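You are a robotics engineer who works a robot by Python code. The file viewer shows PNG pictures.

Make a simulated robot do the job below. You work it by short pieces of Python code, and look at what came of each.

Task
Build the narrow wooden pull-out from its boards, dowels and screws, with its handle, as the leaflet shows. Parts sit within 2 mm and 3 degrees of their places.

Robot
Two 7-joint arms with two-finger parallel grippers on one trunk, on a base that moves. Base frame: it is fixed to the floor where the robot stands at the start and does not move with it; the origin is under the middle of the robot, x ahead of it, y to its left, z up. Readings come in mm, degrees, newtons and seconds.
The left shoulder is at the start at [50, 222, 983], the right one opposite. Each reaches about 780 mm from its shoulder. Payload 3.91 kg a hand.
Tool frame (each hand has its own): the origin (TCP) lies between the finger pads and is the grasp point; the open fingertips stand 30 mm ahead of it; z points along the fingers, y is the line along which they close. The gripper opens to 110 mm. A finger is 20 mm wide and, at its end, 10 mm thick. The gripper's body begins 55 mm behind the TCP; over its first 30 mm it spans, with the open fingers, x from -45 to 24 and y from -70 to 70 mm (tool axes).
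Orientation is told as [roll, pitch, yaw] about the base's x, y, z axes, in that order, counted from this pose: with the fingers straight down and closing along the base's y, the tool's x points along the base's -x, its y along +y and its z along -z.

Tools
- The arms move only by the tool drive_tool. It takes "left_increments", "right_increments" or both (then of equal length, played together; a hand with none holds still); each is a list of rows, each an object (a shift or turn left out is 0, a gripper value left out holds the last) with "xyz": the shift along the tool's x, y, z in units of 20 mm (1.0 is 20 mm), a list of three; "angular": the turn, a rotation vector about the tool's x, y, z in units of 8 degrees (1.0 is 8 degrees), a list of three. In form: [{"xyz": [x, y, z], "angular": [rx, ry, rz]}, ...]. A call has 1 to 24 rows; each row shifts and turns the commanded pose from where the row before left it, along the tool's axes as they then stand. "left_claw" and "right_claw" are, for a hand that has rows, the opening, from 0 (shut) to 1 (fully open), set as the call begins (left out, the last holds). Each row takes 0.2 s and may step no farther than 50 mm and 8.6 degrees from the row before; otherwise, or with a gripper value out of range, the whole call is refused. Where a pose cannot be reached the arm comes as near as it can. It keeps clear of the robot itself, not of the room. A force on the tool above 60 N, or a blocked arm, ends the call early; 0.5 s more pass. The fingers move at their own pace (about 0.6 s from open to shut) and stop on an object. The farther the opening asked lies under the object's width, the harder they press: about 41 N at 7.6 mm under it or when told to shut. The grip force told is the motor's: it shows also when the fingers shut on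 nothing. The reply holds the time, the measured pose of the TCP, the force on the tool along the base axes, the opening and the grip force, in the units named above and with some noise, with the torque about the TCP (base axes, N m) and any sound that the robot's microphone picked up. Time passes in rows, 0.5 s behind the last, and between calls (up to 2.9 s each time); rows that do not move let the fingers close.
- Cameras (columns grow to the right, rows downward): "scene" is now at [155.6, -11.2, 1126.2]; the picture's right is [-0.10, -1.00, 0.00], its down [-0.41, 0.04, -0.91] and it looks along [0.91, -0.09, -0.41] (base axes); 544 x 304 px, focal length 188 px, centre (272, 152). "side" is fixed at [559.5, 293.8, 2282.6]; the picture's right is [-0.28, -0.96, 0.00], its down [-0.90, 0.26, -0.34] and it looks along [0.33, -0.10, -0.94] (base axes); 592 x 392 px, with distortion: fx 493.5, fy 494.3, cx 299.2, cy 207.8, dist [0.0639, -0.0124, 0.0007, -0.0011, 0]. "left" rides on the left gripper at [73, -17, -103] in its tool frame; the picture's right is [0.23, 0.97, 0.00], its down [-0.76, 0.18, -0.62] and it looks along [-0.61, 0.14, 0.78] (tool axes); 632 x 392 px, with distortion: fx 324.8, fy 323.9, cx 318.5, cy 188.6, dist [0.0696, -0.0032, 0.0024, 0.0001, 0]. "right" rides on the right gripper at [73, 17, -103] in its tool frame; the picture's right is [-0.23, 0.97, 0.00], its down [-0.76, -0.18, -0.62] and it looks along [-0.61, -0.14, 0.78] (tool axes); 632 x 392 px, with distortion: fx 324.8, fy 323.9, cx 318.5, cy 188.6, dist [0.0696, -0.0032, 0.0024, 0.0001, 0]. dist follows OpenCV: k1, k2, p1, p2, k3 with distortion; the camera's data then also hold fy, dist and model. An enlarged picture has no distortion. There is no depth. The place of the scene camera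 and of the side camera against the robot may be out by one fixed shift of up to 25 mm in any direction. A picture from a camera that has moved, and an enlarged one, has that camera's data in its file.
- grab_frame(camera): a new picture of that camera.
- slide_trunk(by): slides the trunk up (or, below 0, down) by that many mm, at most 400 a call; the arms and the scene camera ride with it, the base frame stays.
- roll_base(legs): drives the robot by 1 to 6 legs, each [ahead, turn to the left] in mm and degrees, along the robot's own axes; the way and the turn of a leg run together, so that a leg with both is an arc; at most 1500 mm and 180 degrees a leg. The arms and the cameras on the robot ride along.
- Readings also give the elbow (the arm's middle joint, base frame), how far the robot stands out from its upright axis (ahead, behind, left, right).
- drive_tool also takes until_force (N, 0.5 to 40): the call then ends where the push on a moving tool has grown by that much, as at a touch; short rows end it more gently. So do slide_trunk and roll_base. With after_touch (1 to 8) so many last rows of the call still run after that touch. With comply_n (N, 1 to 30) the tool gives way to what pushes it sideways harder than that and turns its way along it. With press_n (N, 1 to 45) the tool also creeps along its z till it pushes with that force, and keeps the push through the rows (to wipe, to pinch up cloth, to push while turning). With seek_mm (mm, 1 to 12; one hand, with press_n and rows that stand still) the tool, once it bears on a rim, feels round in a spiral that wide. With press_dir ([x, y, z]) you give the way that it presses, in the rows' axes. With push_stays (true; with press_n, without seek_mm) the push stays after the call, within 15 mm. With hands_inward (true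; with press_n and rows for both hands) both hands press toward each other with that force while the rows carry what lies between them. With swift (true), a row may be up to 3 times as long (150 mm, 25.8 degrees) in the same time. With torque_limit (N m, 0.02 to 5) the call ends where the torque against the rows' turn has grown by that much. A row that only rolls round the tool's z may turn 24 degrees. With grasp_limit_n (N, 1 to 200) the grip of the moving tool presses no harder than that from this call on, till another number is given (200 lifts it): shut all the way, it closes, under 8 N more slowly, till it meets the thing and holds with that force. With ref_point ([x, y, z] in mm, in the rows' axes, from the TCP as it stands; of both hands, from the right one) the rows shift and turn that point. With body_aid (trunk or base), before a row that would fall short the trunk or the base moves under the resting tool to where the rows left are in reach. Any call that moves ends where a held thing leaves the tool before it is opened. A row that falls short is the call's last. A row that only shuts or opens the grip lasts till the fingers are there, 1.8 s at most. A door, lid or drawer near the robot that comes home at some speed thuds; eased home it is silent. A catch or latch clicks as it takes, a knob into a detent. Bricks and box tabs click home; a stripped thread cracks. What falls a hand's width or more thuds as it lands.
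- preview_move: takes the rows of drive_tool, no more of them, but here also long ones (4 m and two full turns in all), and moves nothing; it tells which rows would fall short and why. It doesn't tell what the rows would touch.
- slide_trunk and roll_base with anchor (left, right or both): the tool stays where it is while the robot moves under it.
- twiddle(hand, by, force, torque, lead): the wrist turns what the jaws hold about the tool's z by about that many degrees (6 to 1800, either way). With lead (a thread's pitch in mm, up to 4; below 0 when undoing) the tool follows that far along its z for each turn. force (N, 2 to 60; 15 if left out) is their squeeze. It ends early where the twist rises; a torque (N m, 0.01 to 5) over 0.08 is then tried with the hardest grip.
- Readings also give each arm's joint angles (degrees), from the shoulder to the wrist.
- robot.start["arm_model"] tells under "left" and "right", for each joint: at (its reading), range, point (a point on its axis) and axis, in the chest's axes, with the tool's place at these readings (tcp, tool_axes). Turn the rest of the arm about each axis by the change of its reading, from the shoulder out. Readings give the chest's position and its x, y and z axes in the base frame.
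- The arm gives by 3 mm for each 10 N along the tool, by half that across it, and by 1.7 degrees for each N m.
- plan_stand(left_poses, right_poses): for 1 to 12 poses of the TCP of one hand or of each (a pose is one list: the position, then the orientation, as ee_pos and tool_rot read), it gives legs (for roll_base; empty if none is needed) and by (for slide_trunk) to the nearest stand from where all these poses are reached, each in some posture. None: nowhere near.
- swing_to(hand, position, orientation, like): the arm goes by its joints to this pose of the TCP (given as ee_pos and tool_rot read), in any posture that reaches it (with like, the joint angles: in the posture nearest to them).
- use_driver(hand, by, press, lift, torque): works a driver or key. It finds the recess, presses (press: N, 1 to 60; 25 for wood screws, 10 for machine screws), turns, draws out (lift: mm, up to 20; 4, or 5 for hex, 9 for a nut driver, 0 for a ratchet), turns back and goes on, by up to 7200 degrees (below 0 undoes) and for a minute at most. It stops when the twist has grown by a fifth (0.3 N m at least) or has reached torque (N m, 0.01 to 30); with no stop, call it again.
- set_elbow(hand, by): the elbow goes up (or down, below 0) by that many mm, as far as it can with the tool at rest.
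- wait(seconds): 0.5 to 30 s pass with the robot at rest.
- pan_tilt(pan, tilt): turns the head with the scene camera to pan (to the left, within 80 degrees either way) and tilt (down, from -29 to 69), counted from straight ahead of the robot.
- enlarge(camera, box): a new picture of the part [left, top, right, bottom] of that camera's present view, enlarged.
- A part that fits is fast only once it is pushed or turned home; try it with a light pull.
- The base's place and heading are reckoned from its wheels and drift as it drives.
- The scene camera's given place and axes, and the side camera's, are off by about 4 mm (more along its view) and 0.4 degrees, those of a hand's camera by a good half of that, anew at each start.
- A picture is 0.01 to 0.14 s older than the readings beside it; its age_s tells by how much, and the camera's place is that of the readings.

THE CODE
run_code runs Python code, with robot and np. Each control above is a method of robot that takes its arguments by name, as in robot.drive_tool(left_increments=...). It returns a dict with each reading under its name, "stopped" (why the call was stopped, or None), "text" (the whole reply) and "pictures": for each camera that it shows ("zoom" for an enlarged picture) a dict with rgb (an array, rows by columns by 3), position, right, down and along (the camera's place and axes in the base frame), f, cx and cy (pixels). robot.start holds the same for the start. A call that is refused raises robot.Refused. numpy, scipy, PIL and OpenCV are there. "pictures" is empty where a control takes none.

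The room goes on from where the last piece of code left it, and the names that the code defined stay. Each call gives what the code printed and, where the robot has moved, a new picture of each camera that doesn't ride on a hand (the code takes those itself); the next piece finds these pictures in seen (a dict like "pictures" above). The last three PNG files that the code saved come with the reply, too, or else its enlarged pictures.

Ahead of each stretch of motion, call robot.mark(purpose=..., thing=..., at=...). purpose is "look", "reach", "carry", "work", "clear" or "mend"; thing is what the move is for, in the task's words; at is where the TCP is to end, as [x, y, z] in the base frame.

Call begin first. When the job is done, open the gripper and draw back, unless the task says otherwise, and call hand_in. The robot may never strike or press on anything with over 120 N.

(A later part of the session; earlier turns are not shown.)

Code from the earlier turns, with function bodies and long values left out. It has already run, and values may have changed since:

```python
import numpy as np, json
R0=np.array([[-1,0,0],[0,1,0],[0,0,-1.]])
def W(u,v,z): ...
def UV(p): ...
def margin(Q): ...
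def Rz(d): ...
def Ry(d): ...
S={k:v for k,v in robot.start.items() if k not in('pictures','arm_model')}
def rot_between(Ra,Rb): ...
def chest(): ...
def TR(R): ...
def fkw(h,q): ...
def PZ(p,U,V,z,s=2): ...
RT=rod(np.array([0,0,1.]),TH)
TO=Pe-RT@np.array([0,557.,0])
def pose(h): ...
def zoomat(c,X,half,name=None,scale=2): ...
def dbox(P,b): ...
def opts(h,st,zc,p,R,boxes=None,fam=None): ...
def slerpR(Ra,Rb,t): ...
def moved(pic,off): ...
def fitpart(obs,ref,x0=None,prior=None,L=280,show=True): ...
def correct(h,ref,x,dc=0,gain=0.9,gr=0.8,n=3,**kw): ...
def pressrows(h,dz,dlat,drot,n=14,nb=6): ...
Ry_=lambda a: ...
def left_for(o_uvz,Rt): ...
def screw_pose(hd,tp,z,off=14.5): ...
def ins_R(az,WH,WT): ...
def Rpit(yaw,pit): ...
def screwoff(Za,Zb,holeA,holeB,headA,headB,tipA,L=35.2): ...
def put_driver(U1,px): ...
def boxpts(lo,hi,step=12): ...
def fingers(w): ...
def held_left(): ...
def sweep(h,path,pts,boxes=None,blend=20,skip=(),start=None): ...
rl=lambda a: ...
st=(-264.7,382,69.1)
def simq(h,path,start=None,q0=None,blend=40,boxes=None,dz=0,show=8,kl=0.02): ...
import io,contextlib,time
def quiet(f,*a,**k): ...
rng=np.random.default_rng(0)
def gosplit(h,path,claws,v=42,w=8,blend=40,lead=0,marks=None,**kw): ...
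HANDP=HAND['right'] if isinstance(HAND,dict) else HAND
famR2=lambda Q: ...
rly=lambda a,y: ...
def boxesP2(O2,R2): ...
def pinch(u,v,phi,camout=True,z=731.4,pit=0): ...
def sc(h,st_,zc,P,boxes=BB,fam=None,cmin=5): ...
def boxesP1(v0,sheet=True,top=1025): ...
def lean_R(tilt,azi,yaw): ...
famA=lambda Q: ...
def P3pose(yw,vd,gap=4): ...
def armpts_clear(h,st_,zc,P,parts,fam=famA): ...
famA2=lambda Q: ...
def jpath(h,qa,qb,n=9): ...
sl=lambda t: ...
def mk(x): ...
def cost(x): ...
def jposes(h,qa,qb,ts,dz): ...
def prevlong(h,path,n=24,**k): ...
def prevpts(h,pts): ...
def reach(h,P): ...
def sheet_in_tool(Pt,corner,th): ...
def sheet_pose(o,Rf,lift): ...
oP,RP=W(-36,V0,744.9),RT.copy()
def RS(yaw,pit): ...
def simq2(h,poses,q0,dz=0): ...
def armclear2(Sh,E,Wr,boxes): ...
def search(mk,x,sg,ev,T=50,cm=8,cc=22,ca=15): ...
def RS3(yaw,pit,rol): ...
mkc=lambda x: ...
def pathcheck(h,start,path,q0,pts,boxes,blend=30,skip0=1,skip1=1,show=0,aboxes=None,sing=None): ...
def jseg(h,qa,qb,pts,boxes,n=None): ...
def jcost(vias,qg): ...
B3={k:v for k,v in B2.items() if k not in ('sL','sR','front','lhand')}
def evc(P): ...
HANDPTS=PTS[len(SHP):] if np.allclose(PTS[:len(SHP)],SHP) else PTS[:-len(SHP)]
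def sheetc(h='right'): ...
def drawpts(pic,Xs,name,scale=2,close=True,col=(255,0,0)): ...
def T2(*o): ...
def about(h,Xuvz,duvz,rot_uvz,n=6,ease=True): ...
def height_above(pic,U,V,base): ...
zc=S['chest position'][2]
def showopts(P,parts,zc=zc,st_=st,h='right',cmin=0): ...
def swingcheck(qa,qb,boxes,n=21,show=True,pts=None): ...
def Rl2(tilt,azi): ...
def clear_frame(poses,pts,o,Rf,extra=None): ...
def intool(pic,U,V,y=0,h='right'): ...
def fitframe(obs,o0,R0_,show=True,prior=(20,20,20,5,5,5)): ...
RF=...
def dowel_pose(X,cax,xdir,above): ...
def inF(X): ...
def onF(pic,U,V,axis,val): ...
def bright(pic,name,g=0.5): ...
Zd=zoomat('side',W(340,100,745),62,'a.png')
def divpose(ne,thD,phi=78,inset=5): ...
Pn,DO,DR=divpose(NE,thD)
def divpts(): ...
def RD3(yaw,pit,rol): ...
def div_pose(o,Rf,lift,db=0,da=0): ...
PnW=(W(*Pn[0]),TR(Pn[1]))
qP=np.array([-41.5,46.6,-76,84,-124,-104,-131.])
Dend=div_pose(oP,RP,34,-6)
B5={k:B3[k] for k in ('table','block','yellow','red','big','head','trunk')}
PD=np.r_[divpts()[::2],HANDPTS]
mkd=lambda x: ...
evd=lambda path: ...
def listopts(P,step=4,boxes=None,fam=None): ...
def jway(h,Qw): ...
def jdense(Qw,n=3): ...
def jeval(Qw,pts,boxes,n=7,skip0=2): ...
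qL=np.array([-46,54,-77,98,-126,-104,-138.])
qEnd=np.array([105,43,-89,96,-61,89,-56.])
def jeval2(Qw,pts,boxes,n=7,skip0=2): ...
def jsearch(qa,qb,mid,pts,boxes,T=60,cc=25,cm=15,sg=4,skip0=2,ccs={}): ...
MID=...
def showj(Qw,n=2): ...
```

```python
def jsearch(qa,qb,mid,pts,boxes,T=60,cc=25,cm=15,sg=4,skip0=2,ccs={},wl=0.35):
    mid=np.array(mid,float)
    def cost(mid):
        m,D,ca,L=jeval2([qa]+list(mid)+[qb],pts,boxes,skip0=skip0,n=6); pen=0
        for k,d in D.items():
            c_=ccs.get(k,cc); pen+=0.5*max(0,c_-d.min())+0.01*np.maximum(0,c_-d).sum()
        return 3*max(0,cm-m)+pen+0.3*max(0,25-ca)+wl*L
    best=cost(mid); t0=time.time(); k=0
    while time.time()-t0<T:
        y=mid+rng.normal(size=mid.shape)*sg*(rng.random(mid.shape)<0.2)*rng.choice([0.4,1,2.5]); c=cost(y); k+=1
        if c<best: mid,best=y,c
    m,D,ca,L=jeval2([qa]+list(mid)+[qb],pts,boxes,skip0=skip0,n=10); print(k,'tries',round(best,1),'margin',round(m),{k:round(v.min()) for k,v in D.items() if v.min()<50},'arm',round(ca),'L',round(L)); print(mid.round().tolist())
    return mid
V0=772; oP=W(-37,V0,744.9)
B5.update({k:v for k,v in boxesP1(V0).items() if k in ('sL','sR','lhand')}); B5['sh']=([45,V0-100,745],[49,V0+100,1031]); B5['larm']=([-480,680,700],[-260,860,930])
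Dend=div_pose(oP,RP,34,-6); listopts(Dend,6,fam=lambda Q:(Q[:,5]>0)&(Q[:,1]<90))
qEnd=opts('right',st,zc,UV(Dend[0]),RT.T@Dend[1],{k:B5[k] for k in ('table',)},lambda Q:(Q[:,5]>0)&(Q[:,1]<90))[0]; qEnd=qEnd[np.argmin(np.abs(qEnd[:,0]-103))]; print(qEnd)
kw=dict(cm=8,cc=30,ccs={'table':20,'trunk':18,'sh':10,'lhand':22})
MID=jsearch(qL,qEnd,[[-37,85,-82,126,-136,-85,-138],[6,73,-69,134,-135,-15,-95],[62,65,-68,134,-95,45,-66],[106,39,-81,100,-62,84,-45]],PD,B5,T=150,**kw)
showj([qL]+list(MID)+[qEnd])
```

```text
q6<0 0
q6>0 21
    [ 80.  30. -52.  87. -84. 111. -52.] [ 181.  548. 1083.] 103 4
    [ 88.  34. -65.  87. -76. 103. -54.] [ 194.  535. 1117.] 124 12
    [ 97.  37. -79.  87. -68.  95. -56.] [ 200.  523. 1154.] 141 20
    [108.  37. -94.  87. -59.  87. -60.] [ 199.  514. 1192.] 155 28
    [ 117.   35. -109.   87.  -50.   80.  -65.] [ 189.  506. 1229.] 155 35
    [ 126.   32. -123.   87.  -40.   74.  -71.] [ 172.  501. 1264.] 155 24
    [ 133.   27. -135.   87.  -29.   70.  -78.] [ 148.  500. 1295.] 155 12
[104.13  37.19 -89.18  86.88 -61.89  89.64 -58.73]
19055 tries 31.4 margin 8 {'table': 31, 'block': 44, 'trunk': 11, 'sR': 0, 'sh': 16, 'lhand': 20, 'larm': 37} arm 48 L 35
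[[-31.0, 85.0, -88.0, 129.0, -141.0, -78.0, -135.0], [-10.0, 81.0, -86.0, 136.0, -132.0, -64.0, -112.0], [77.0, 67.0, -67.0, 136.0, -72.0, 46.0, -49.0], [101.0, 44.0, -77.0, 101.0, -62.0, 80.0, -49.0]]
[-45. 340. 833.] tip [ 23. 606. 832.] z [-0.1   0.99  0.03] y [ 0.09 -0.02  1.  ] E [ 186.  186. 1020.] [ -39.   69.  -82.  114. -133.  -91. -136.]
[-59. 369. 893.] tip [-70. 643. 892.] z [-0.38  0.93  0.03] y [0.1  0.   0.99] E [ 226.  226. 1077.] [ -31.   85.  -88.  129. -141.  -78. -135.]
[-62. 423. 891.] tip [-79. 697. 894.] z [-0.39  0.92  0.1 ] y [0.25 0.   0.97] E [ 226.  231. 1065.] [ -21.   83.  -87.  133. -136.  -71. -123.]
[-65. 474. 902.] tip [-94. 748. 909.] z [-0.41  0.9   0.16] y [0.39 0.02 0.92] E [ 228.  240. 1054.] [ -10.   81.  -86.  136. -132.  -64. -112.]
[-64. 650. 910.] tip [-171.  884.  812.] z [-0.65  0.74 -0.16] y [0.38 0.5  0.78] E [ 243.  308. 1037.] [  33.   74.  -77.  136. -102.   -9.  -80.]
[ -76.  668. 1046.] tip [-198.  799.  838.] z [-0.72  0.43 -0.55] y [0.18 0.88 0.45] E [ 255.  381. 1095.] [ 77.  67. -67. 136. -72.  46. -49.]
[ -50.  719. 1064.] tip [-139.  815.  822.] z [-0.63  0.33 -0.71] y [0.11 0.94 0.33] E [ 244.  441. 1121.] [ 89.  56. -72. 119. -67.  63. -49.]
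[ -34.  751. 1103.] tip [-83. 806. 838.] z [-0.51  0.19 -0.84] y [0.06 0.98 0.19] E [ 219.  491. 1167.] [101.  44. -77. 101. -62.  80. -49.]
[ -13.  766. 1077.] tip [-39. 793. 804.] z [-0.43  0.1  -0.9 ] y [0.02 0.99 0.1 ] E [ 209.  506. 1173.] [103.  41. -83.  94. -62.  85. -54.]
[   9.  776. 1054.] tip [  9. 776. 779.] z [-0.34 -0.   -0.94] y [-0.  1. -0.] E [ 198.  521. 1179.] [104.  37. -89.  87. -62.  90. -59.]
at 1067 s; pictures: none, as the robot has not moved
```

```python
B6={k:B5[k] for k in ('table','block','yellow','head','trunk','lhand','larm')}; B6['frame']=([-24,V0-110,745],[250,V0+110,1031])
def qfor(P,q1,fam=lambda Q:(Q[:,5]>0)&(Q[:,1]<90)):
    Q=opts('right',st,zc,UV(P[0]),RT.T@P[1],{'table':B5['table']},fam)[0]; return Q[np.argmin(np.abs(Q[:,0]-q1))]
Dent=(W(-62,V0-28,1100),RD3(140,76,48)); print((RT.T@Dent[1]).round(2),UV(Dent[0]+Dent[1]@(DO+DR[:,0]*280)))
qEnt=qfor(Dent,102); print(qEnt)
kw=dict(cm=7,cc=30,ccs={'table':20,'trunk':18,'lhand':22})
res_=[]
for init in ([[-37,85,-82,126,-140,-75,-138],[10,73,-69,134,-150,-10,-95],[62,65,-68,134,-100,50,-66]],[[-37,75,-82,120,-140,-70,-120],[0,70,-69,130,-155,-5,-85],[55,60,-78,130,-110,55,-76]]):
    MID=jsearch(qL,qEnt,init,PD,B6,T=70,**kw); res_.append(MID)
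    showj([qL]+list(MID)+[qEnt])
```

```text
[[-0.86 -0.02 -0.51]
 [-0.1   0.99  0.13]
 [ 0.5   0.16 -0.85]] [-112.96  786.76  833.17]
[100.5   39.5  -76.2  100.93 -61.08  81.06 -48.76]
5884 tries 26.2 margin 7 {'table': 29, 'trunk': 12, 'lhand': 21, 'larm': 38, 'frame': 3} arm 48 L 34
[[-35.0, 85.0, -86.0, 129.0, -140.0, -78.0, -141.0], [-3.0, 80.0, -78.0, 137.0, -115.0, -40.0, -149.0], [75.0, 68.0, -60.0, 137.0, -65.0, 56.0, -68.0]]
[-43. 335. 832.] tip [ 25. 602. 832.] z [-0.1   1.    0.01] y [ 0.02 -0.01  1.  ] E [ 186.  184. 1023.] [ -40.   70.  -81.  113. -133.  -91. -140.]
[-58. 362. 889.] tip [-69. 637. 891.] z [-0.38  0.92  0.  ] y [-0.02 -0.01  1.  ] E [ 226.  226. 1081.] [ -35.   85.  -86.  129. -140.  -78. -141.]
[-61. 447. 855.] tip [-88. 720. 854.] z [-0.43  0.9  -0.06] y [-0.18 -0.02  0.98] E [ 227.  234. 1063.] [ -19.   83.  -82.  133. -128.  -59. -145.]
[-67. 526. 856.] tip [-118.  796.  852.] z [-0.49  0.86 -0.11] y [-0.27 -0.04  0.96] E [ 230.  250. 1048.] [  -3.   80.  -78.  137. -115.  -40. -149.]
[-65. 654. 919.] tip [-179.  883.  816.] z [-0.7   0.65 -0.31] y [-0.03  0.4   0.92] E [ 245.  313. 1042.] [  36.   74.  -69.  137.  -90.    8. -109.]
[ -71.  636. 1057.] tip [-191.  766.  846.] z [-0.71  0.32 -0.62] y [-0.13  0.81  0.57] E [ 256.  374. 1096.] [ 75.  68. -60. 137. -65.  56. -68.]
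[ -62.  699. 1075.] tip [-159.  787.  833.] z [-0.65  0.23 -0.73] y [-0.09  0.92  0.37] E [ 241.  450. 1119.] [ 88.  54. -68. 119. -63.  69. -58.]
[ -64.  748. 1100.] tip [-115.  790.  833.] z [-0.51  0.13 -0.85] y [-0.02  0.99  0.16] E [ 206.  513. 1167.] [101.  40. -76. 101. -61.  81. -49.]
6782 tries 16.5 margin 7 {'table': 20, 'head': 30, 'trunk': 20, 'lhand': 11, 'larm': 31, 'frame': 29} arm 28 L 39
[[-45.0, 92.0, -71.0, 134.0, -128.0, -65.0, -118.0], [18.0, 75.0, -81.0, 137.0, -106.0, 9.0, -83.0], [67.0, 37.0, -53.0, 137.0, -76.0, 79.0, 16.0]]
[-26. 345. 814.] tip [ 42. 607. 764.] z [-0.09  0.99 -0.13] y [0.17 0.14 0.98] E [ 195.  187. 1041.] [ -45.   73.  -74.  116. -127.  -85. -128.]
[-45. 382. 858.] tip [-72. 638. 760.] z [-0.42  0.87 -0.25] y [0.24 0.37 0.9 ] E [ 238.  246. 1108.] [ -45.   92.  -71.  134. -128.  -65. -118.]
[-81. 459. 801.] tip [-167.  673.  651.] z [-0.6   0.71 -0.37] y [0.28 0.62 0.73] E [ 231.  241. 1065.] [ -14.   83.  -76.  136. -117.  -28. -101.]
[-111.  521.  799.] tip [-247.  657.  602.] z [-0.76  0.41 -0.5 ] y [0.15 0.86 0.49] E [ 234.  283. 1027.] [  18.   75.  -81.  137. -106.    9.  -83.]
[-152.  611.  905.] tip [-317.  646.  688.] z [-0.83  0.19 -0.53] y [ 0.24  0.97 -0.03] E [225. 390. 988.] [ 42.  56. -67. 137. -91.  44. -33.]
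[-165.  601. 1027.] tip [-273.  553.  779.] z [-0.66 -0.   -0.76] y [ 0.38  0.86 -0.33] E [ 196.  512. 1032.] [ 67.  37. -53. 137. -76.  79.  16.]
[-125.  679. 1049.] tip [-196.  667.  784.] z [-0.57  0.03 -0.82] y [ 0.18  0.98 -0.09] E [ 205.  522. 1100.] [ 84.  38. -65. 119. -69.  80. -16.]
[ -64.  748. 1100.] tip [-115.  790.  833.] z [-0.51  0.13 -0.85] y [-0.02  0.99  0.16] E [ 206.  513. 1167.] [101.  40. -76. 101. -61.  81. -49.]
at 1067 s; pictures: none, as the robot has not moved
```

```python
B7=dict(B6); B7.update({k:B3[k] for k in ('red','wall','shelf','back','cloths','sill')}); B7['tray']=([435,210,730],[565,370,765]); B7['frame']=([-24,V0-110,745],[60,V0+110,1031])
Dent=(W(-66,V0-75,1098),RD3(90,90,0))
mkd=lambda x:[(PnW[0]+[0,0,45],PnW[1])]+[(W(*x[6*i:6*i+3]),RD3(*x[6*i+3:6*i+6])) for i in range(len(x)//6)]+[Dent]
X0=[180,300,880,45,5,0, 290,400,1060,45,55,0, 110,570,1100,80,88,0, -60,610,1100,90,90,0]
evd=lambda path:pathcheck('right',PnW,path,qP,PD,B7,skip0=3,skip1=0)
m=pathcheck('right',PnW,mkd(X0),qP,PD,B7,skip0=3,skip1=0,show=14)
XD=search(mkd,X0,np.array([20,20,20,8,8,8]*4,float),evd,T=150,cm=10,cc=26,ca=25)
m=pathcheck('right',PnW,mkd(XD),qP,PD,B7,skip0=3,skip1=0,show=14)
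```

```text
[-42. 292. 759.] [ -44.   51.  -77.   91. -125. -104. -135.] E [114. 147. 968.] 11
   [  2. 294. 802.] [ -48.   61.  -75.  103. -123. -106. -135.] E [ 154.  156. 1009.] 9
   [ 83. 297. 837.] [ -59.   75.  -63.  111. -114. -111. -126.] E [ 198.  183. 1064.] 4
   [143. 299. 864.] [ -54.   87.  -71.  114. -104. -118. -118.] E [ 228.  227. 1094.] -3
   [203. 321. 918.] [ -33.  110.  -95.  126.  -95. -113.  -99.] E [ 243.  294. 1191.] 2
   [234. 349. 969.] [ -34.  134.  -96.  133.  -93. -101.  -76.] E [ 209.  372. 1281.] 11
   [ 276.  387. 1036.] [ -58.  158.  -98.  127.  -91. -109.  -40.] E [ 160.  518. 1265.] -11
   [ 259.  429. 1067.] [ -63.  172. -103.  124.  -99. -111.  -28.] E [ 108.  572. 1257.] -25
   [ 196.  489. 1081.] [ -60.  192.  -99.  126. -112. -107.  -21.] E [   8.  607. 1268.] -45
   [ 149.  533. 1091.] [ -63.  206.  -98.  123. -117. -112.  -14.] E [ -57.  622. 1247.] -59
   [  76.  578. 1100.] [ -34.  218.  -62.  122. -128.  -99.    8.] E [-147.  547. 1319.] -71
   [  12.  593. 1100.] [ -10.  216.  -32.  125. -132.  -88.   25.] E [-175.  467. 1359.] -69
   [ -61.  632. 1100.] [   0.  193.    4.  121. -145.  -69.   57.] E [ -98.  395. 1408.] -46
   [ -66.  697. 1098.] [ -15.  175.   20.  107. -168.  -62.   82.] E [   9.  436. 1401.] -28
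{'table': 13, 'trunk': 39, 'lhand': 43, 'frame': 20, 'cloths': 45} arm 26 margin -71 n 46
1264 tries [78.0, 351.0, 807.0, 67.0, -5.0, -31.0, 320.0, 545.0, 914.0, 28.0, 54.0, -28.0, 108.0, 661.0, 1016.0, 86.0, 105.0, 17.0, -73.0, 639.0, 1052.0, 54.0, 103.0, -19.0] (np.float64(-9.32392013914282), 6, 0, 29, 47)
   [-42. 292. 759.] [ -44.   51.  -77.   91. -125. -104. -135.] E [113. 147. 968.] 11
   [ 20. 322. 795.] [ -45.   67.  -73.  106. -122.  -99. -148.] E [ 177.  174. 1021.] 16
   [ 76. 351. 808.] [ -44.   80.  -70.  112. -115.  -96. -154.] E [ 214.  208. 1063.] 18
   [141. 401. 835.] [ -42.  100.  -67.  128.  -94.  -90. -142.] E [ 246.  274. 1138.] 16
   [189. 440. 856.] [ -38.  118.  -64.  136.  -76.  -80. -126.] E [ 242.  335. 1211.] 8
   [253. 491. 884.] [-28. 139. -56. 135. -62. -52. -98.] E [ 192.  384. 1302.] 8
   [301. 529. 906.] [-13. 138. -47. 124. -64. -14. -81.] E [ 177.  335. 1322.] 9
   [264. 575. 941.] [ -4. 131. -27. 119. -61.  28. -74.] E [ 186.  301. 1305.] 16
   [212. 604. 966.] [-11. 132.  -9. 116. -50.  45. -73.] E [ 188.  328. 1308.] 15
   [ 141.  642. 1000.] [-25. 138.  11. 108. -34.  62. -71.] E [ 182.  388. 1314.] 9
   [  83.  658. 1021.] [-31. 139.  24. 106. -30.  70. -65.] E [ 184.  412. 1306.] 8
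   [  -2.  648. 1038.] [-32. 139.  36. 116. -29.  64. -53.] E [ 182.  414. 1307.] 8
   [ -64.  644. 1053.] [-37. 140.  50. 120. -31.  61. -43.] E [ 184.  432. 1299.] 7
   [ -66.  697. 1098.] [-60. 141.  84. 107. -50.  81. -43.] E [ 196.  489. 1239.] 6
{'table': 0, 'block': 27, 'yellow': 44, 'trunk': 38, 'lhand': 43, 'frame': 4, 'cloths': 12} arm 29 margin 6 n 47
at 1067 s; pictures: none, as the robot has not moved
```

```python
V0=750; oP=W(-37,V0,744.9); RP=TR(np.eye(3))
Zd2=zoomat('side',W(205,125,740),20,'a.png'); bright(Zd2,'a.png',0.6)
print([PZ(Zd,U,V,744.9).round(1) for U,V in [(489,13),(603,13),(583,786),(704,786)]])
Bx={k:B3[k] for k in ('table','block','yellow','red','wall','shelf','back','cloths','sill','head','trunk')}; Bx['tray']=([435,210,730],[565,370,765])
HPe=np.r_[HANDPTS]
hd=-10.2; dv=np.array([np.cos(np.radians(hd)),np.sin(np.radians(hd)),0]); Cd=np.array([341.,100.6,737.4])
Gp=Cd+dv*30+[0,0,24.2]; G1=(W(*Gp),TR(Rz(hd)@R0))
p,R=pose('right')
S1=[(p+RF@np.array([-22,0,45]),R),(W(-78,700,880),Rl2(20,67)),(W(30,620,880),Rl2(5,55)),(W(250,420,870),Rl2(0,25)),(G1[0]+[0,0,60],G1[1]),G1]
m=pathcheck('right',(p,R),S1,S['right_joint angles'],HPe,Bx,show=10,skip0=1,skip1=3); q1_=m[4][-1]
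```

```text
[array([481.7,  95.9, 744.9]), array([475. ,  56.6, 744.9]), array([208.2, 144.7, 744.9]), array([201.4, 105.3, 744.9])]
   [-67. 811. 798.] [  89.   15. -118.   99. -127.   66.  -79.] E [ 119.  605. 1102.] 29
   [-76. 727. 865.] [  97.   23. -113.  121. -118.   74.  -74.] E [ 152.  579. 1145.] 23
   [-10. 650. 880.] [ 101.   44. -114.  133. -106.   74.  -79.] E [ 219.  495. 1154.] 11
   [ 74. 580. 878.] [ 105.   70. -119.  138. -102.   76.  -91.] E [ 257.  364. 1139.] 6
   [155. 506. 874.] [ 107.   99. -120.  138. -103.   83. -108.] E [ 228.  225. 1100.] 6
   [220. 447. 871.] [ 107.  115. -115.  131. -102.   87. -122.] E [ 183.  159. 1079.] 13
   [274. 354. 860.] [ 105.  130. -110.  121. -103.   88. -136.] E [ 123.  109. 1067.] 17
   [312. 252. 845.] [  98.  139. -107.  108.  -99.   81. -147.] E [  83.   84. 1084.] 8
   [350. 150. 830.] [  90.  138. -109.   87.  -89.   71. -157.] E [  85.   83. 1113.] 9
   [371.  95. 762.] [ 101.  133. -122.   66.  -88.   65. -166.] E [ 107.   98. 1071.] 6
{} arm 43 margin 5 n 45
at 1069 s; pictures: a.png
```

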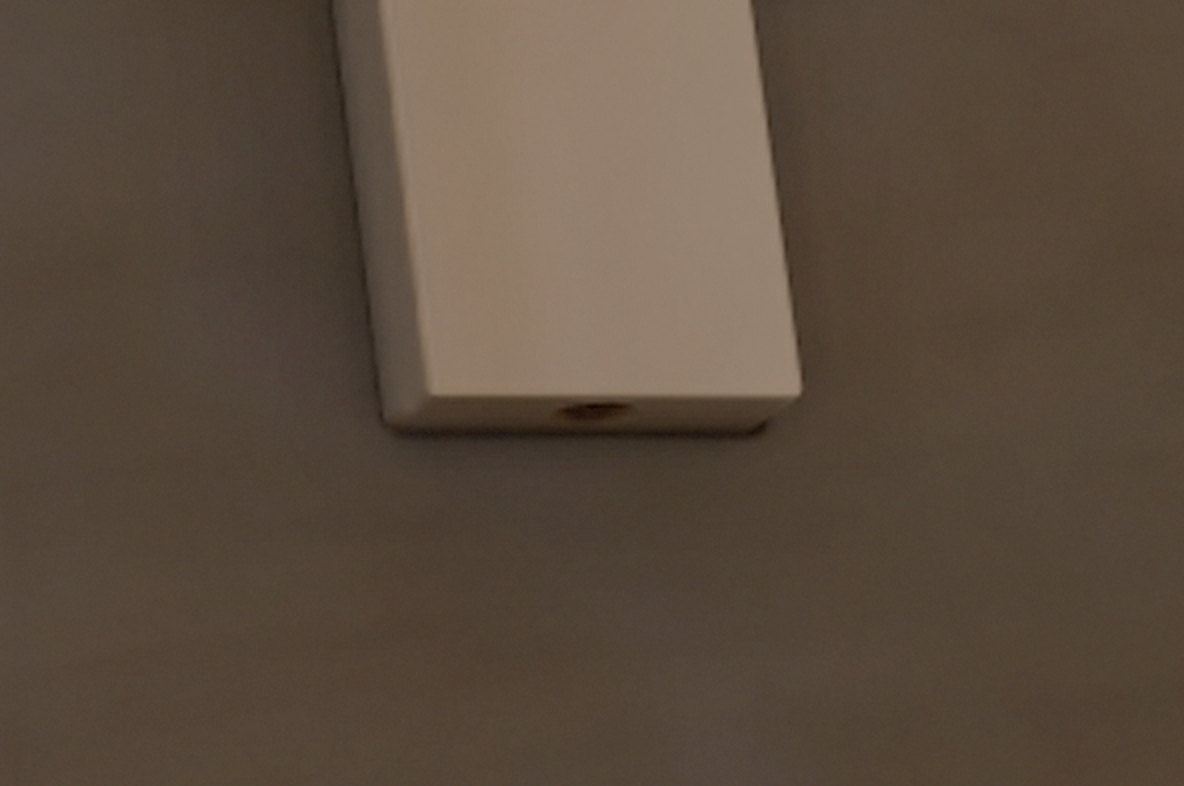

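```python
def Rv(yaw): return TR(Rz(yaw)@R0)   # hand straight down; camera toward yaw+180
G1=(W(*Gp),Rv(180+hd))
p,R=pose('right')
S1=[(p+RF@np.array([-22,0,45]),R),(W(-78,700,880),Rl2(20,67)),(W(30,620,880),Rl2(5,80)),(W(250,420,870),Rv(115)),(G1[0]+[0,0,60],G1[1]),G1]
print('S1'); m=pathcheck('right',(p,R),S1,S['right_joint angles'],HPe,Bx,show=8,skip0=1,skip1=3); q1_=m[4][-1]
# divider in the tool at G1
def inhand(P,Xc,Rd): return P[1].T@(Xc-P[0]),P[1].T@Rd
D1O,D1R=inhand(G1,W(*Cd),TR(Rz(hd)))   # centre; axes L (to far end), W, N
DC=boxpts([-140,-20,-7.5],[140,20,7.5])
def standpose(u,v,hdg,lift=0):
    Rd=TR(Rz(hdg)@Ry(-90)); Rt=Rd@D1R.T; return W(u,v,729.9+140+lift)-Rt@D1O,Rt
for (su,sv,sh_) in [(350,165,0),(370,170,15)]:
    ST=standpose(su,sv,sh_); print('stand',UV(ST[0]),(RT.T@ST[1]).round(2).tolist())
    S2=[(G1[0]+[0,0,25],G1[1]),(0.5*(G1[0]+ST[0])+[0,0,55],slerpR(G1[1],ST[1],0.5)),(ST[0]+[0,0,14],ST[1]),ST]
    Bn={k:b for k,b in Bx.items()}
    m=pathcheck('right',G1,S2,q1_,np.r_[D1O+DC@D1R.T,HPe],Bn,show=6,skip0=1,skip1=1); q2_=m[4][-1]
    Rtop=Rv(90+sh_); T2_=(W(su,sv,729.9+280-51)-8*Rtop[:,0],Rtop)
    Bn['div']=([su-8,sv-21,730],[su+8,sv+21,1010])
    S3=[(ST[0]-ST[1][:,2]*45+[0,0,12],ST[1]),(ST[0]-ST[1][:,2]*55+[0,0,120],slerpR(ST[1],Rtop,0.45)),(T2_[0]+[0,0,112],Rtop),T2_]
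    m=pathcheck('right',ST,S3,q2_,np.r_[HANDP[::3],fingers(60)],Bn,show=8,skip0=2,skip1=5); q3_=m[4][-1]
    D2O,D2R=inhand(T2_,W(su,sv,869.9),TR(Rz(sh_)@Ry(-90)))
    Dn=(W(17.35-8-6,V0,744.9+280-51+34),Rv(180))
    S4=[(T2_[0]+[0,0,60],Rtop),(W(260,430,1040),Rv(120)),(W(90,585,1050),Rv(150)),(W(-62,V0-150,1055),Rv(175)),(W(-62,V0-40,1050),Rv(180)),Dn]
    B8={k:b for k,b in Bx.items()}; B8.update({k:v for k,v in boxesP1(V0).items() if k in ('sL','sR','lhand')})
    m=pathcheck('right',T2_,S4,q3_,np.r_[D2O+DC@D2R.T,HPe],B8,show=10,skip0=2,skip1=0)
```

```text
S1
   [-67. 811. 798.] [  89.   15. -118.   99. -127.   66.  -79.] E [ 119.  605. 1102.] 29
   [-74. 707. 874.] [  98.   26. -112.  125. -115.   75.  -74.] E [ 161.  570. 1151.] 19
   [ 42. 609. 879.] [ 106.   60. -120.  136. -101.   71. -117.] E [ 249.  414. 1154.] 8
   [139. 521. 875.] [ 110.   95. -123.  138. -102.   80. -163.] E [ 237.  244. 1106.] 6
   [236. 432. 870.] [  61.  115.  -83.  128.  -93.   67. -209.] E [ 188.  169. 1172.] -37
   [290. 313. 854.] [  70.  129.  -99.  117.  -89.   63. -257.] E [ 128.  113. 1174.] -85
   [342. 171. 833.] [  86.  137. -108.   92.  -88.   69. -314.] E [  87.   84. 1126.] -142
   [371.  95. 762.] [ 102.  133. -121.   66.  -89.   66. -346.] E [ 106.   98. 1068.] -174
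{} arm 43 margin -174 n 45
stand [325.8 165.  899.9] [[0.0, 0.0, 1.0], [0.0, -1.0, -0.0], [1.0, 0.0, -0.0]]
   [370.  96. 783.] [  98.  135. -117.   70.  -88.   67. -345.] E [  98.   92. 1081.] -173
   [361. 111. 831.] [  74.  143. -116.   95.  -88.   35. -330.] E [  61.   78. 1175.] -158
   [351. 126. 873.] [  65.  151. -117.  111. -137.   17. -283.] E [  25.   79. 1216.] -111
   [344. 137. 891.] [  77.  160. -119.  119. -174.   23. -261.] E [ -28.   60. 1172.] -89
   [334. 152. 903.] [  88.  167. -127.  122. -221.   31. -234.] E [ -66.   56. 1119.] -62
   [326. 165. 900.] [  82.  151. -145.  118. -246.   66. -208.] E [  12.   60. 1139.] -82
{'table': 0} arm 18 margin -173 n 20
   [305. 165. 906.] [  75.  147. -149.  121. -245.   76. -204.] E [  35.   68. 1166.] -81
   [278. 165. 946.] [  33.  131. -134.  138. -218.   92. -177.] E [ 140.  166. 1265.] -54
   [274. 165. 986.] [  -8.  141. -109.  146. -205.   74. -143.] E [ 159.  306. 1335.] -41
   [ 275.  165. 1022.] [   5.  166. -104.  143. -192.   28. -150.] E [  33.  295. 1402.] -28
   [ 305.  168. 1042.] [  -7.  166.  -98.  125. -155.  -13. -162.] E [  56.  351. 1401.] -19
   [ 328.  171. 1057.] [ -38.  153. -108.  106. -125.  -57. -167.] E [ 156.  442. 1324.] -6
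   [ 350.  173. 1047.] [ -57.  137. -112.   89. -114.  -88. -157.] E [ 221.  432. 1237.] 9
   [350. 173. 959.] [ -58.  134.  -98.   93. -112.  -73. -158.] E [ 229.  424. 1224.] 8
{'div': 10} arm 31 margin -81 n 30
   [350. 173. 980.] [ -57.  135. -101.   93. -113.  -77. -158.] E [ 226.  427. 1230.] 9
   [ 331.  228. 1023.] [ -60.  147. -104.  101. -114.  -83. -162.] E [ 198.  482. 1242.] 0
   [ 295.  329. 1032.] [ -65.  168. -100.  114. -114.  -84. -166.] E [ 129.  563. 1245.] -21
   [ 266.  410. 1038.] [ -59.  184.  -92.  119. -119.  -79. -161.] E [  47.  593. 1273.] -37
   [ 195.  489. 1044.] [ -20.  192.  -52.  127. -151.  -53. -130.] E [ -47.  473. 1392.] -45
   [ 131.  547. 1048.] [  -3.  181.  -21.  130. -178.  -48.  -96.] E [ -25.  382. 1415.] -34
   [  36.  590. 1052.] [  -0.  174.    6.  131. -188.  -49.  -79.] E [  -5.  362. 1414.] -27
   [ -49.  602. 1054.] [  -0.  178.   24.  131. -183.  -50.  -78.] E [ -30.  371. 1416.] -31
   [ -57.  704. 1047.] [ -18.  184.   25.  109. -185.  -53.  -83.] E [ -29.  464. 1395.] -37
   [   3.  750. 1008.] [ -29.  186.   13.  100. -181.  -50.  -95.] E [ -18.  517. 1367.] -39
{'table': 49, 'block': 33, 'head': 46, 'sR': 10, 'lhand': 30} arm 43 margin -46 n 41
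stand [346.62 163.74 899.9 ] [[0.0, 0.26, 0.97], [0.0, -0.97, 0.26], [1.0, 0.0, -0.0]]
   [370.  96. 783.] [  98.  135. -117.   70.  -88.   67. -345.] E [  98.   92. 1081.] -173
   [365. 111. 831.] [  85.  147. -113.   92.  -91.   45. -339.] E [  41.   66. 1132.] -167
   [360. 125. 873.] [  65.  150. -118.  106. -108.    8. -315.] E [  29.   80. 1215.] -143
   [356. 136. 891.] [  81.  162. -117.  112. -148.    9. -294.] E [ -35.   57. 1154.] -122
   [351. 151. 903.] [ 102.  174. -115.  113. -194.    2. -273.] E [ -97.   68. 1050.] -101
   [347. 164. 900.] [ 133.  185. -101.  107. -227.  -20. -268.] E [-123.  154.  912.] -96
{'table': 0} arm 5 margin -173 n 20
   [326. 158. 906.] [ 132.  189.  -99.  109. -226.  -22. -268.] E [-142.  157.  918.] -96
   [300. 151. 946.] [  99.  186. -115.  126. -231.    9. -231.] E [-158.   84. 1065.] -67
   [297. 150. 986.] [  52.  168. -120.  135. -218.   33. -191.] E [ -51.  109. 1289.] -54
   [ 298.  151. 1022.] [  32.  171. -106.  135. -186.   16. -187.] E [ -34.  182. 1362.] -24
   [ 325.  162. 1042.] [   5.  164.  -99.  120. -164.  -14. -172.] E [  44.  294. 1398.] -17
   [ 348.  170. 1057.] [ -19.  155. -103.  102. -144.  -47. -168.] E [ 123.  377. 1366.] -8
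   [ 368.  178. 1047.] [ -44.  139. -108.   85. -125.  -80. -164.] E [ 205.  413. 1278.] 8
   [368. 178. 959.] [ -42.  135.  -96.   89. -126.  -64. -163.] E [ 216.  394. 1265.] 9
{'div': 11} arm -17 margin -96 n 30
   [368. 178. 981.] [ -41.  136.  -99.   88. -127.  -67. -163.] E [ 211.  398. 1272.] 9
   [ 345.  231. 1023.] [ -44.  149.  -99.   98. -128.  -71. -164.] E [ 178.  451. 1296.] -2
   [ 303.  331. 1032.] [ -57.  168.  -96.  112. -119.  -77. -168.] E [ 121.  549. 1275.] -21
   [ 268.  410. 1038.] [ -60.  184.  -93.  119. -118.  -80. -163.] E [  51.  595. 1267.] -37
   [ 196.  489. 1044.] [ -21.  193.  -53.  127. -149.  -54. -132.] E [ -48.  479. 1389.] -46
   [ 132.  547. 1048.] [  -3.  182.  -22.  130. -176.  -48.  -98.] E [ -29.  386. 1415.] -35
   [  37.  590. 1052.] [  -0.  175.    5.  131. -186.  -49.  -80.] E [ -12.  364. 1415.] -28
   [ -48.  602. 1054.] [   0.  179.   23.  131. -181.  -50.  -80.] E [ -36.  370. 1416.] -32
   [ -57.  704. 1047.] [ -17.  185.   24.  109. -184.  -53.  -84.] E [ -34.  464. 1395.] -38
   [   3.  750. 1008.] [ -29.  187.   13.  100. -180.  -50.  -96.] E [ -23.  517. 1367.] -40
{'table': 49, 'block': 33, 'head': 46, 'sR': 10, 'lhand': 30} arm 43 margin -47 n 41
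at 1069 s; pictures: none, as the robot has not moved
```

```python
G1=(W(*Gp),Rv(hd))
p,R=pose('right')
S1=[(p+RF@np.array([-22,0,45]),R),(W(-78,700,880),Rl2(20,67)),(W(30,625,880),Rl2(3,45)),(W(265,430,865),Rv(5)),(G1[0]+[0,0,60],G1[1]),G1]
print('S1'); m=pathcheck('right',(p,R),S1,S['right_joint angles'],HPe,Bx,show=4,skip0=1,skip1=3); q1_=m[4][-1]
D1O,D1R=inhand(G1,W(*Cd),TR(Rz(hd)))
for (su,sv,sh_) in [(420,150,-20),(450,150,-10),(450,160,-35)]:
    ST=standpose(su,sv,sh_); print('stand',UV(ST[0]))
    S2=[(G1[0]+[0,0,25],G1[1]),(0.5*(G1[0]+ST[0])+[0,0,55],slerpR(G1[1],ST[1],0.5)),(ST[0]+[0,0,14],ST[1]),ST]
    Bn={k:b for k,b in Bx.items()}
    m=pathcheck('right',G1,S2,q1_,np.r_[D1O+DC@D1R.T,HPe],Bn,show=6,skip0=1,skip1=1); q2_=m[4][-1]
    Rtop=Rv(-90+sh_); T2_=(W(su,sv,729.9+280-51)-8*Rtop[:,0],Rtop)
    Bn['div']=([su-8,sv-21,730],[su+8,sv+21,1010])
    S3=[(ST[0]-ST[1][:,2]*45+[0,0,12],ST[1]),(ST[0]-ST[1][:,2]*55+[0,0,120],slerpR(ST[1],Rtop,0.45)),(T2_[0]+[0,0,112],Rtop),T2_]
    m=pathcheck('right',ST,S3,q2_,np.r_[HANDP[::3],fingers(60)],Bn,show=7,skip0=2,skip1=5); q3_=m[4][-1]
    D2O,D2R=inhand(T2_,W(su,sv,869.9),TR(Rz(sh_)@Ry(-90)))
    Dn=(W(17.35-8-6,V0,744.9+280-51+34),Rv(180))
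    S4=[(T2_[0]+[0,0,50],Rtop),(W(290,430,1020),Rv(-125)),(W(90,590,1030),Rv(-150)),(W(-62,V0-150,1040),Rv(-175)),(W(-62,V0-40,1040),Rv(180)),Dn]
    m=pathcheck('right',T2_,S4,q3_,np.r_[D2O+DC@D2R.T,HPe],B8,show=8,skip0=2,skip1=0)
```

```text
S1
   [-67. 811. 798.] [  89.   15. -118.   99. -127.   66.  -79.] E [ 119.  605. 1101.] 29
   [ 75. 588. 877.] [ 103.   68. -117.  135. -100.   77.  -81.] E [ 256.  375. 1137.] 9
   [289. 355. 855.] [ 103.  128. -110.  118. -102.   85. -121.] E [ 132.  114. 1075.] 19
   [371.  95. 762.] [ 101.  133. -122.   66.  -88.   66. -166.] E [ 107.   98. 1070.] 6
{} arm 43 margin 6 n 46
stand [397.26 158.28 899.9 ]
   [371.  96. 783.] [  98.  135. -118.   70.  -88.   66. -164.] E [ 100.   92. 1084.] 8
   [377. 109. 831.] [  73.  139. -115.   92.  -92.   38. -142.] E [  80.   86. 1174.] 8
   [382. 123. 873.] [  58.  142. -114.  108. -141.   25.  -85.] E [  76.  102. 1230.] 5
   [386. 133. 891.] [  76.  149. -116.  115. -165.   41.  -79.] E [  31.   68. 1169.] -2
   [392. 146. 903.] [ 100.  157. -121.  117. -195.   51.  -80.] E [ -10.   62. 1060.] -31
   [397. 158. 900.] [  88.  137. -138.  111. -214.   77.  -43.] E [  83.   82. 1112.] -50
{'table': 0, 'tray': 45} arm 21 margin -50 n 20
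   [377. 166. 906.] [  79.  133. -138.  116. -211.   85.  -36.] E [ 105.   94. 1142.] -47
   [351. 175. 956.] [  37.  132. -105.  132. -174.   83.  -14.] E [ 137.  163. 1264.] -10
   [ 347.  177. 1006.] [  38.  148.  -86.  132. -137.   66.  -28.] E [  69.  151. 1309.] -1
   [ 360.  170. 1030.] [  71.  145.  -78.  119. -119.   87.  -54.] E [  56.   82. 1197.] 2
   [ 387.  157. 1049.] [  88.  134.  -70.   95. -110.  106.  -62.] E [ 104.   92. 1133.] 9
   [ 414.  144. 1066.] [ 76. 126. -63.  66. -91. 107. -62.] E [ 138.  119. 1167.] 8
   [417. 142. 959.] [ 89. 128. -84.  69. -91.  95. -59.] E [ 131.  110. 1125.] 19
{'div': 8} arm 41 margin -47 n 30
   [417. 142. 981.] [ 86. 127. -80.  68. -91.  98. -60.] E [ 133.  111. 1132.] 17
   [ 371.  246. 1013.] [ 86. 129. -73.  92. -87. 103. -31.] E [ 127.  107. 1138.] 12
   [ 319.  366. 1018.] [ 85. 120. -70. 110. -82. 104.   1.] E [ 161.  134. 1138.] 11
   [ 242.  468. 1022.] [ 83. 106. -65. 122. -78. 105.  38.] E [ 210.  192. 1134.] 10
   [ 140.  550. 1027.] [ 84.  83. -61. 130. -75. 108.  82.] E [ 253.  301. 1122.] 7
   [  22.  594. 1034.] [ 98.  58. -73. 133. -70. 104. 129.] E [ 246.  429. 1148.] 11
   [ -62.  657. 1040.] [101.  35. -78. 121. -73. 100. 155.] E [ 192.  532. 1172.] 15
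   [   3.  750. 1008.] [ 97.  35. -83. 100. -83.  99. 136.] E [ 192.  537. 1150.] 16
{'table': 49, 'block': 33, 'back': 40, 'head': 46, 'tray': 26, 'sR': 10, 'lhand': 21} arm 43 margin 7 n 43
stand [426.17 154.2  899.9 ]
   [371.  96. 783.] [  98.  134. -118.   70.  -88.   66. -165.] E [ 101.   93. 1083.] 7
   [383. 108. 831.] [  75.  139. -115.   90.  -89.   38. -148.] E [  79.   84. 1167.] 8
   [395. 121. 873.] [  61.  142. -115.  104. -135.   19.  -96.] E [  73.   97. 1220.] 5
   [404. 130. 891.] [  78.  150. -115.  109. -163.   30.  -86.] E [  28.   66. 1160.] -3
   [415. 143. 903.] [ 120.  165. -111.  111. -180.   34. -116.] E [-40.  93. 973.] -18
   [426. 154. 900.] [ 152.  175. -100.  104. -182.   14. -150.] E [-45. 211. 856.] -28
{'table': 1, 'tray': 39} arm 21 margin -28 n 20
   [405. 158. 906.] [ 153.  179.  -98.  109. -175.   15. -157.] E [-64. 220. 853.] -32
   [378. 163. 956.] [ 167.  175.  -90.  127. -177.   55. -157.] E [-22. 274. 831.] -28
   [ 373.  164. 1006.] [ 136.  153.  -92.  127. -166.   94. -112.] E [ 37. 132. 934.] -6
   [ 387.  159. 1030.] [ 123.  140.  -83.  115. -147.  108.  -95.] E [  90.  110. 1004.] 7
   [ 416.  151. 1049.] [  98.  129.  -70.   89. -119.  108.  -78.] E [ 125.  105. 1101.] 7
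   [ 445.  143. 1066.] [ 74. 119. -58.  54. -96. 108. -77.] E [ 167.  144. 1164.] 7
   [449. 142. 959.] [ 89. 120. -83.  57. -92.  95. -74.] E [ 161.  133. 1124.] 20
{'div': 8} arm 22 margin -35 n 30
   [449. 142. 981.] [ 86. 120. -78.  56. -93.  98. -75.] E [ 163.  135. 1131.] 17
   [ 394.  240. 1013.] [ 87. 125. -73.  85. -89. 104. -41.] E [ 142.  118. 1133.] 11
   [ 332.  354. 1017.] [ 87. 120. -72. 106. -84. 105.  -5.] E [ 161.  134. 1131.] 10
   [ 256.  457. 1022.] [ 87. 107. -68. 120. -79. 106.  33.] E [ 205.  185. 1130.] 9
   [ 138.  552. 1028.] [ 84.  82. -60. 130. -75. 108.  83.] E [ 254.  305. 1122.] 7
   [  20.  595. 1035.] [ 98.  57. -73. 133. -70. 104. 129.] E [ 246.  431. 1148.] 11
   [ -62.  658. 1040.] [101.  35. -78. 121. -73. 101. 155.] E [ 192.  533. 1172.] 14
   [   3.  750. 1008.] [ 96.  35. -83. 100. -83.  99. 136.] E [ 192.  537. 1149.] 16
{'table': 49, 'block': 33, 'back': 40, 'head': 47, 'tray': 17, 'sR': 10, 'lhand': 21} arm 43 margin 7 n 44
stand [430.18 173.88 899.9 ]
   [371.  96. 783.] [  97.  134. -118.   70.  -88.   66. -164.] E [ 101.   93. 1085.] 8
   [384. 113. 831.] [  78.  139. -113.   92. -100.   45. -136.] E [  81.   83. 1155.] 8
   [397. 130. 873.] [  63.  139. -111.  106. -135.   38.  -89.] E [  87.   99. 1208.] 8
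   [406. 142. 891.] [  67.  138. -113.  112. -159.   52.  -69.] E [  90.   95. 1192.] 5
   [419. 159. 903.] [  52.  124. -113.  113. -174.   72.  -36.] E [ 157.  147. 1204.] -10
   [430. 174. 900.] [  22.  106.  -98.  105. -168.   92.  -15.] E [ 222.  224. 1177.] -4
{'table': 0, 'tray': 28} arm 43 margin -10 n 20
   [413. 186. 906.] [  15.  107.  -91.  109. -166.   96.  -13.] E [ 224.  233. 1185.] -2
   [390. 202. 956.] [  11.  124.  -76.  120. -143.   84.  -10.] E [ 193.  240. 1266.] 21
   [ 386.  205. 1006.] [  22.  137.  -70.  117. -116.   74.  -23.] E [ 138.  210. 1309.] 10
   [ 397.  195. 1030.] [ 34. 138. -69. 105. -98.  75. -35.] E [ 119.  175. 1296.] 9
   [ 420.  175. 1049.] [ 41. 135. -69.  84. -79.  81. -46.] E [ 126.  158. 1270.] 12
   [ 443.  156. 1066.] [ 47. 127. -67.  56. -64.  92. -52.] E [ 153.  159. 1236.] 20
   [445. 153. 959.] [ 58. 123. -86.  60. -64.  79. -50.] E [ 160.  147. 1195.] 24
{'sill': 31, 'div': 5} arm 43 margin -2 n 30
   [445. 153. 981.] [ 56. 123. -82.  60. -64.  82. -50.] E [ 158.  147. 1202.] 24
   [ 390.  253. 1013.] [ 51. 132. -70.  88. -64.  80. -28.] E [ 127.  139. 1242.] 15
   [ 325.  367. 1017.] [ 44. 132. -57. 108. -64.  78.  -4.] E [ 135.  156. 1259.] 15
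   [ 244.  467. 1022.] [ 33. 126. -35. 122. -63.  78.  28.] E [ 165.  194. 1264.] 21
   [ 141.  549. 1027.] [  4. 124.   2. 130. -59.  74.  67.] E [ 192.  273. 1288.] 14
   [  23.  594. 1034.] [-17. 140.  32. 133. -48.  64. 105.] E [ 159.  367. 1340.] 7
   [ -62.  656. 1040.] [-60. 145.  81. 121. -64.  85. 149.] E [ 184.  504. 1244.] 2
   [   3.  750. 1008.] [-61. 148.  68. 100. -67.  80. 131.] E [ 175.  521. 1238.] -1
{'table': 49, 'block': 33, 'back': 40, 'sill': 45, 'head': 46, 'tray': 17, 'sR': 10, 'lhand': 21} arm 43 margin -4 n 43
at 1069 s; pictures: none, as the robot has not moved
```

```python
Gp=Cd-dv*32+[0,0,24.2]; G1=(W(*Gp),Rv(hd))
S1=[(p+RF@np.array([-22,0,45]),R),(W(-78,700,880),Rl2(20,67)),(W(30,625,880),Rl2(3,45)),(W(255,430,860),Rv(5)),(G1[0]+[0,0,60],G1[1]),G1]
print('S1'); m=pathcheck('right',(p,R),S1,S['right_joint angles'],HPe,Bx,show=4,skip0=1,skip1=3); q1_=m[4][-1]
D1O,D1R=inhand(G1,W(*Cd),TR(Rz(hd)))
def standR(hdg): return TR(Rz(hdg+180)@Ry(90))    # far end down, N toward the hand
def standpose(u,v,hdg,lift=0):
    Rt=standR(hdg)@D1R.T; return W(u,v,729.9+140+lift)-Rt@D1O,Rt
for (su,sv,sh_) in [(275,370,90),(280,330,70),(285,400,100)]:
    ST=standpose(su,sv,sh_); print('stand',UV(ST[0]),(RT.T@ST[1]).round(2).tolist())
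    S2=[(G1[0]+[0,0,30],G1[1]),(0.5*(G1[0]+ST[0])+[0,0,65],slerpR(G1[1],ST[1],0.5)),(ST[0]+[0,0,22],ST[1]),ST]
    Bn={k:b for k,b in Bx.items()}
    m=pathcheck('right',G1,S2,q1_,np.r_[D1O+DC@D1R.T,HPe],Bn,show=6,skip0=1,skip1=1); q2_=m[4][-1]
    Rtop=Rv(90+sh_); T2_=(W(su,sv,729.9+280-51)-8*Rtop[:,0],Rtop)
    Bn['div']=([su-21,sv-8,730],[su+21,sv+8,1010])
    S3=[(ST[0]-ST[1][:,2]*45+[0,0,12],ST[1]),(ST[0]-ST[1][:,2]*55+[0,0,120],slerpR(ST[1],Rtop,0.45)),(T2_[0]+[0,0,112],Rtop),T2_]
    m=pathcheck('right',ST,S3,q2_,np.r_[HANDP[::3],fingers(60)],Bn,show=7,skip0=2,skip1=5); q3_=m[4][-1]
    D2O,D2R=inhand(T2_,W(su,sv,869.9),standR(sh_))
    S4=[(T2_[0]+[0,0,50],Rtop),(W(100,580,1030),Rv(180)),(W(-62,V0-150,1040),Rv(180)),(W(-62,V0-40,1040),Rv(180)),Dn]
    m=pathcheck('right',T2_,S4,q3_,np.r_[D2O+DC@D2R.T,HPe],B8,show=6,skip0=2,skip1=0)
```

```text
S1
   [-67. 811. 798.] [  89.   15. -118.   99. -127.   66.  -79.] E [ 119.  605. 1102.] 29
   [ 61. 598. 877.] [ 102.   64. -116.  135.  -99.   76.  -79.] E [ 253.  397. 1141.] 9
   [267. 358. 851.] [ 102.  129. -111.  122. -103.   84. -117.] E [ 125.  109. 1076.] 18
   [310. 106. 762.] [  75.  133. -128.   85.  -69.   43. -162.] E [ 106.   96. 1156.] 10
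{} arm 43 margin 7 n 44
stand [275.  345.8 901.9] [[0.0, 1.0, 0.0], [0.0, -0.0, 1.0], [1.0, 0.0, -0.0]]
   [309. 108. 783.] [  72.  135. -124.   87.  -68.   46. -162.] E [  99.   95. 1169.] 10
   [302. 158. 837.] [  73.  136. -115.   82.  -50.   67. -159.] E [  95.   92. 1169.] 11
   [295. 209. 882.] [  76.  136. -112.   80.  -34.   80. -149.] E [  93.   90. 1159.] 11
   [289. 250. 902.] [  81.  137. -115.   81.  -22.   83. -140.] E [  87.   85. 1141.] 10
   [281. 301. 914.] [  85.  139. -122.   87.   -3.   78. -134.] E [  80.   80. 1126.] 8
   [275. 346. 902.] [  91.  138. -134.   93.   15.   71. -137.] E [  81.   81. 1102.] 9
{'table': 8, 'back': 7, 'tray': 39} arm 42 margin 8 n 25
   [275. 325. 908.] [  88.  138. -134.   91.   16.   75. -137.] E [  78.   80. 1111.] 9
   [275. 297. 958.] [  49.  140. -123.  106.   41.   70. -139.] E [  90.  121. 1252.] 7
   [ 275.  292. 1008.] [  -7.  142. -112.  119.   71.   85. -138.] E [ 152.  303. 1341.] 5
   [ 273.  307. 1032.] [ -53.  147. -107.  126.   87.  106. -123.] E [ 191.  465. 1269.] 0
   [ 270.  336. 1050.] [ -66.  164. -110.  127.   82.  101.  -92.] E [ 145.  555. 1236.] -17
   [ 267.  366. 1066.] [ -71.  175. -109.  119.   67.   96.  -60.] E [  99.  596. 1220.] -28
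   [267. 370. 959.] [-40. 170. -74. 124.  52.  47. -42.] E [  94.  505. 1337.] -23
{'div': 11} arm 42 margin -31 n 30
   [267. 370. 980.] [-32. 171. -73. 123.  41.  46. -34.] E [  79.  479. 1361.] -24
   [ 198.  457. 1018.] [ -5. 175. -45. 132.  -0.  41.  24.] E [  11.  375. 1411.] -28
   [ 118.  558. 1028.] [  0. 154.  -6. 131. -34.  51.  86.] E [  90.  324. 1385.] -7
   [  18.  590. 1035.] [-16. 141.  32. 134. -48.  63. 125.] E [ 157.  365. 1342.] 6
   [ -62.  658. 1040.] [-55. 146.  76. 120. -62.  82. 150.] E [ 177.  498. 1262.] 1
   [   3.  750. 1008.] [-63. 147.  71. 100. -69.  82. 131.] E [ 179.  522. 1229.] 0
{'table': 49, 'block': 33, 'head': 47, 'sR': 10, 'lhand': 21} arm 43 margin -29 n 30
stand [271.72 307.26 901.9 ] [[0.0, 0.94, 0.34], [0.0, -0.34, 0.94], [1.0, 0.0, -0.0]]
   [309. 107. 783.] [  72.  135. -124.   87.  -68.   46. -162.] E [  99.   94. 1169.] 10
   [302. 146. 833.] [  73.  138. -117.   83.  -48.   63. -161.] E [  84.   87. 1170.] 9
   [295. 186. 875.] [  70.  139. -117.   81.  -24.   71. -158.] E [  84.   90. 1182.] 8
   [286. 233. 904.] [  67.  139. -124.   85.    5.   73. -156.] E [  84.   92. 1192.] 8
   [278. 272. 915.] [  67.  139. -132.   94.   27.   72. -157.] E [  81.   90. 1188.] 8
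   [272. 307. 902.] [  75.  137. -142.  102.   45.   70. -161.] E [  82.   84. 1158.] 5
{'table': 9, 'wall': 34, 'back': 21} arm 36 margin 5 n 27
   [264. 287. 908.] [  73.  139. -143.  101.   44.   73. -160.] E [  73.   81. 1166.] 4
   [255. 261. 958.] [  37.  140. -134.  117.   65.   76. -157.] E [  99.  147. 1284.] 7
   [ 253.  257. 1008.] [ -12.  141. -121.  130.   84.   90. -140.] E [ 161.  316. 1335.] 6
   [ 257.  271. 1032.] [ -58.  143. -112.  134.   95.  109. -115.] E [ 207.  462. 1244.] 4
   [ 264.  300. 1050.] [ -65.  161. -113.  130.   83.   95.  -80.] E [ 152.  544. 1243.] -14
   [ 272.  329. 1066.] [ -68.  170. -110.  118.   66.   93.  -45.] E [ 121.  576. 1234.] -23
   [272. 333. 959.] [-44. 166. -80. 123.  57.  51. -32.] E [ 117.  506. 1320.] -19
{'div': 9} arm 43 margin -24 n 30
   [272. 333. 981.] [-36. 167. -81. 122.  46.  49. -24.] E [  99.  480. 1349.] -20
   [ 207.  426. 1017.] [ -5. 175. -53. 132.   1.  41.  28.] E [  11.  372. 1412.] -28
   [ 132.  533. 1026.] [  5. 153. -12. 133. -36.  52.  86.] E [  88.  302. 1383.] -6
   [  23.  590. 1035.] [-15. 140.  31. 134. -48.  63. 124.] E [ 157.  362. 1342.] 7
   [ -62.  656. 1040.] [-61. 145.  82. 121. -65.  86. 152.] E [ 185.  506. 1239.] 2
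   [   3.  750. 1008.] [-62. 148.  69. 100. -68.  81. 131.] E [ 177.  521. 1233.] -1
{'table': 49, 'block': 33, 'head': 45, 'sR': 10, 'lhand': 21} arm 43 margin -28 n 31
stand [289.2  376.17 901.9 ] [[0.0, 0.98, -0.17], [0.0, 0.17, 0.98], [1.0, 0.0, -0.0]]
   [309. 108. 783.] [  72.  135. -124.   87.  -68.   46. -162.] E [  99.   95. 1169.] 10
   [305. 166. 838.] [  72.  134. -114.   82.  -50.   69. -159.] E [ 104.   97. 1170.] 13
   [301. 215. 876.] [  75.  133. -111.   79.  -37.   81. -151.] E [ 111.  100. 1161.] 14
   [297. 275. 904.] [  81.  131. -114.   78.  -21.   86. -139.] E [ 115.  100. 1139.] 16
   [293. 323. 913.] [  88.  132. -121.   82.   -8.   84. -130.] E [ 112.   97. 1114.] 15
   [289. 376. 902.] [ 100.  133. -133.   87.    4.   76. -127.] E [ 106.   98. 1070.] 14
{'table': 8, 'back': 0, 'tray': 22} arm 43 margin 10 n 24
   [293. 355. 908.] [  99.  134. -131.   84.    4.   79. -126.] E [ 102.   95. 1075.] 13
   [298. 328. 958.] [  67.  139. -116.   99.   18.   66. -119.] E [  82.   92. 1194.] 8
   [ 299.  323. 1008.] [   8.  144. -103.  112.   57.   72. -127.] E [ 124.  251. 1346.] 3
   [ 294.  337. 1032.] [ -37.  153. -101.  120.   78.   91. -120.] E [ 157.  441. 1324.] -6
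   [ 286.  366. 1050.] [ -66.  166. -106.  122.   82.  101.  -94.] E [ 134.  564. 1237.] -19
   [ 278.  395. 1066.] [ -71.  178. -107.  116.   68.   96.  -64.] E [  84.  603. 1222.] -31
   [277. 399. 959.] [-40. 171. -69. 121.  50.  47. -45.] E [  88.  512. 1336.] -24
{'div': 12} arm 43 margin -34 n 30
   [277. 399. 981.] [-33. 172. -69. 121.  40.  46. -37.] E [  76.  485. 1359.] -25
   [ 198.  479. 1018.] [ -6. 174. -41. 130.  -0.  42.  22.] E [  16.  382. 1410.] -27
   [ 122.  557. 1027.] [ -1. 160.  -9. 131. -27.  48.  77.] E [  66.  338. 1397.] -13
   [  -0.  592. 1036.] [-20. 141.  39. 134. -48.  64. 130.] E [ 159.  379. 1338.] 6
   [ -62.  657. 1040.] [-61. 145.  83. 121. -65.  87. 152.] E [ 185.  506. 1239.] 2
   [   3.  750. 1008.] [-63. 148.  70. 100. -68.  82. 131.] E [ 177.  521. 1233.] -1
{'table': 49, 'block': 33, 'head': 46, 'sR': 10, 'lhand': 21} arm 43 margin -29 n 29
at 1069 s; pictures: none, as the robot has not moved
```

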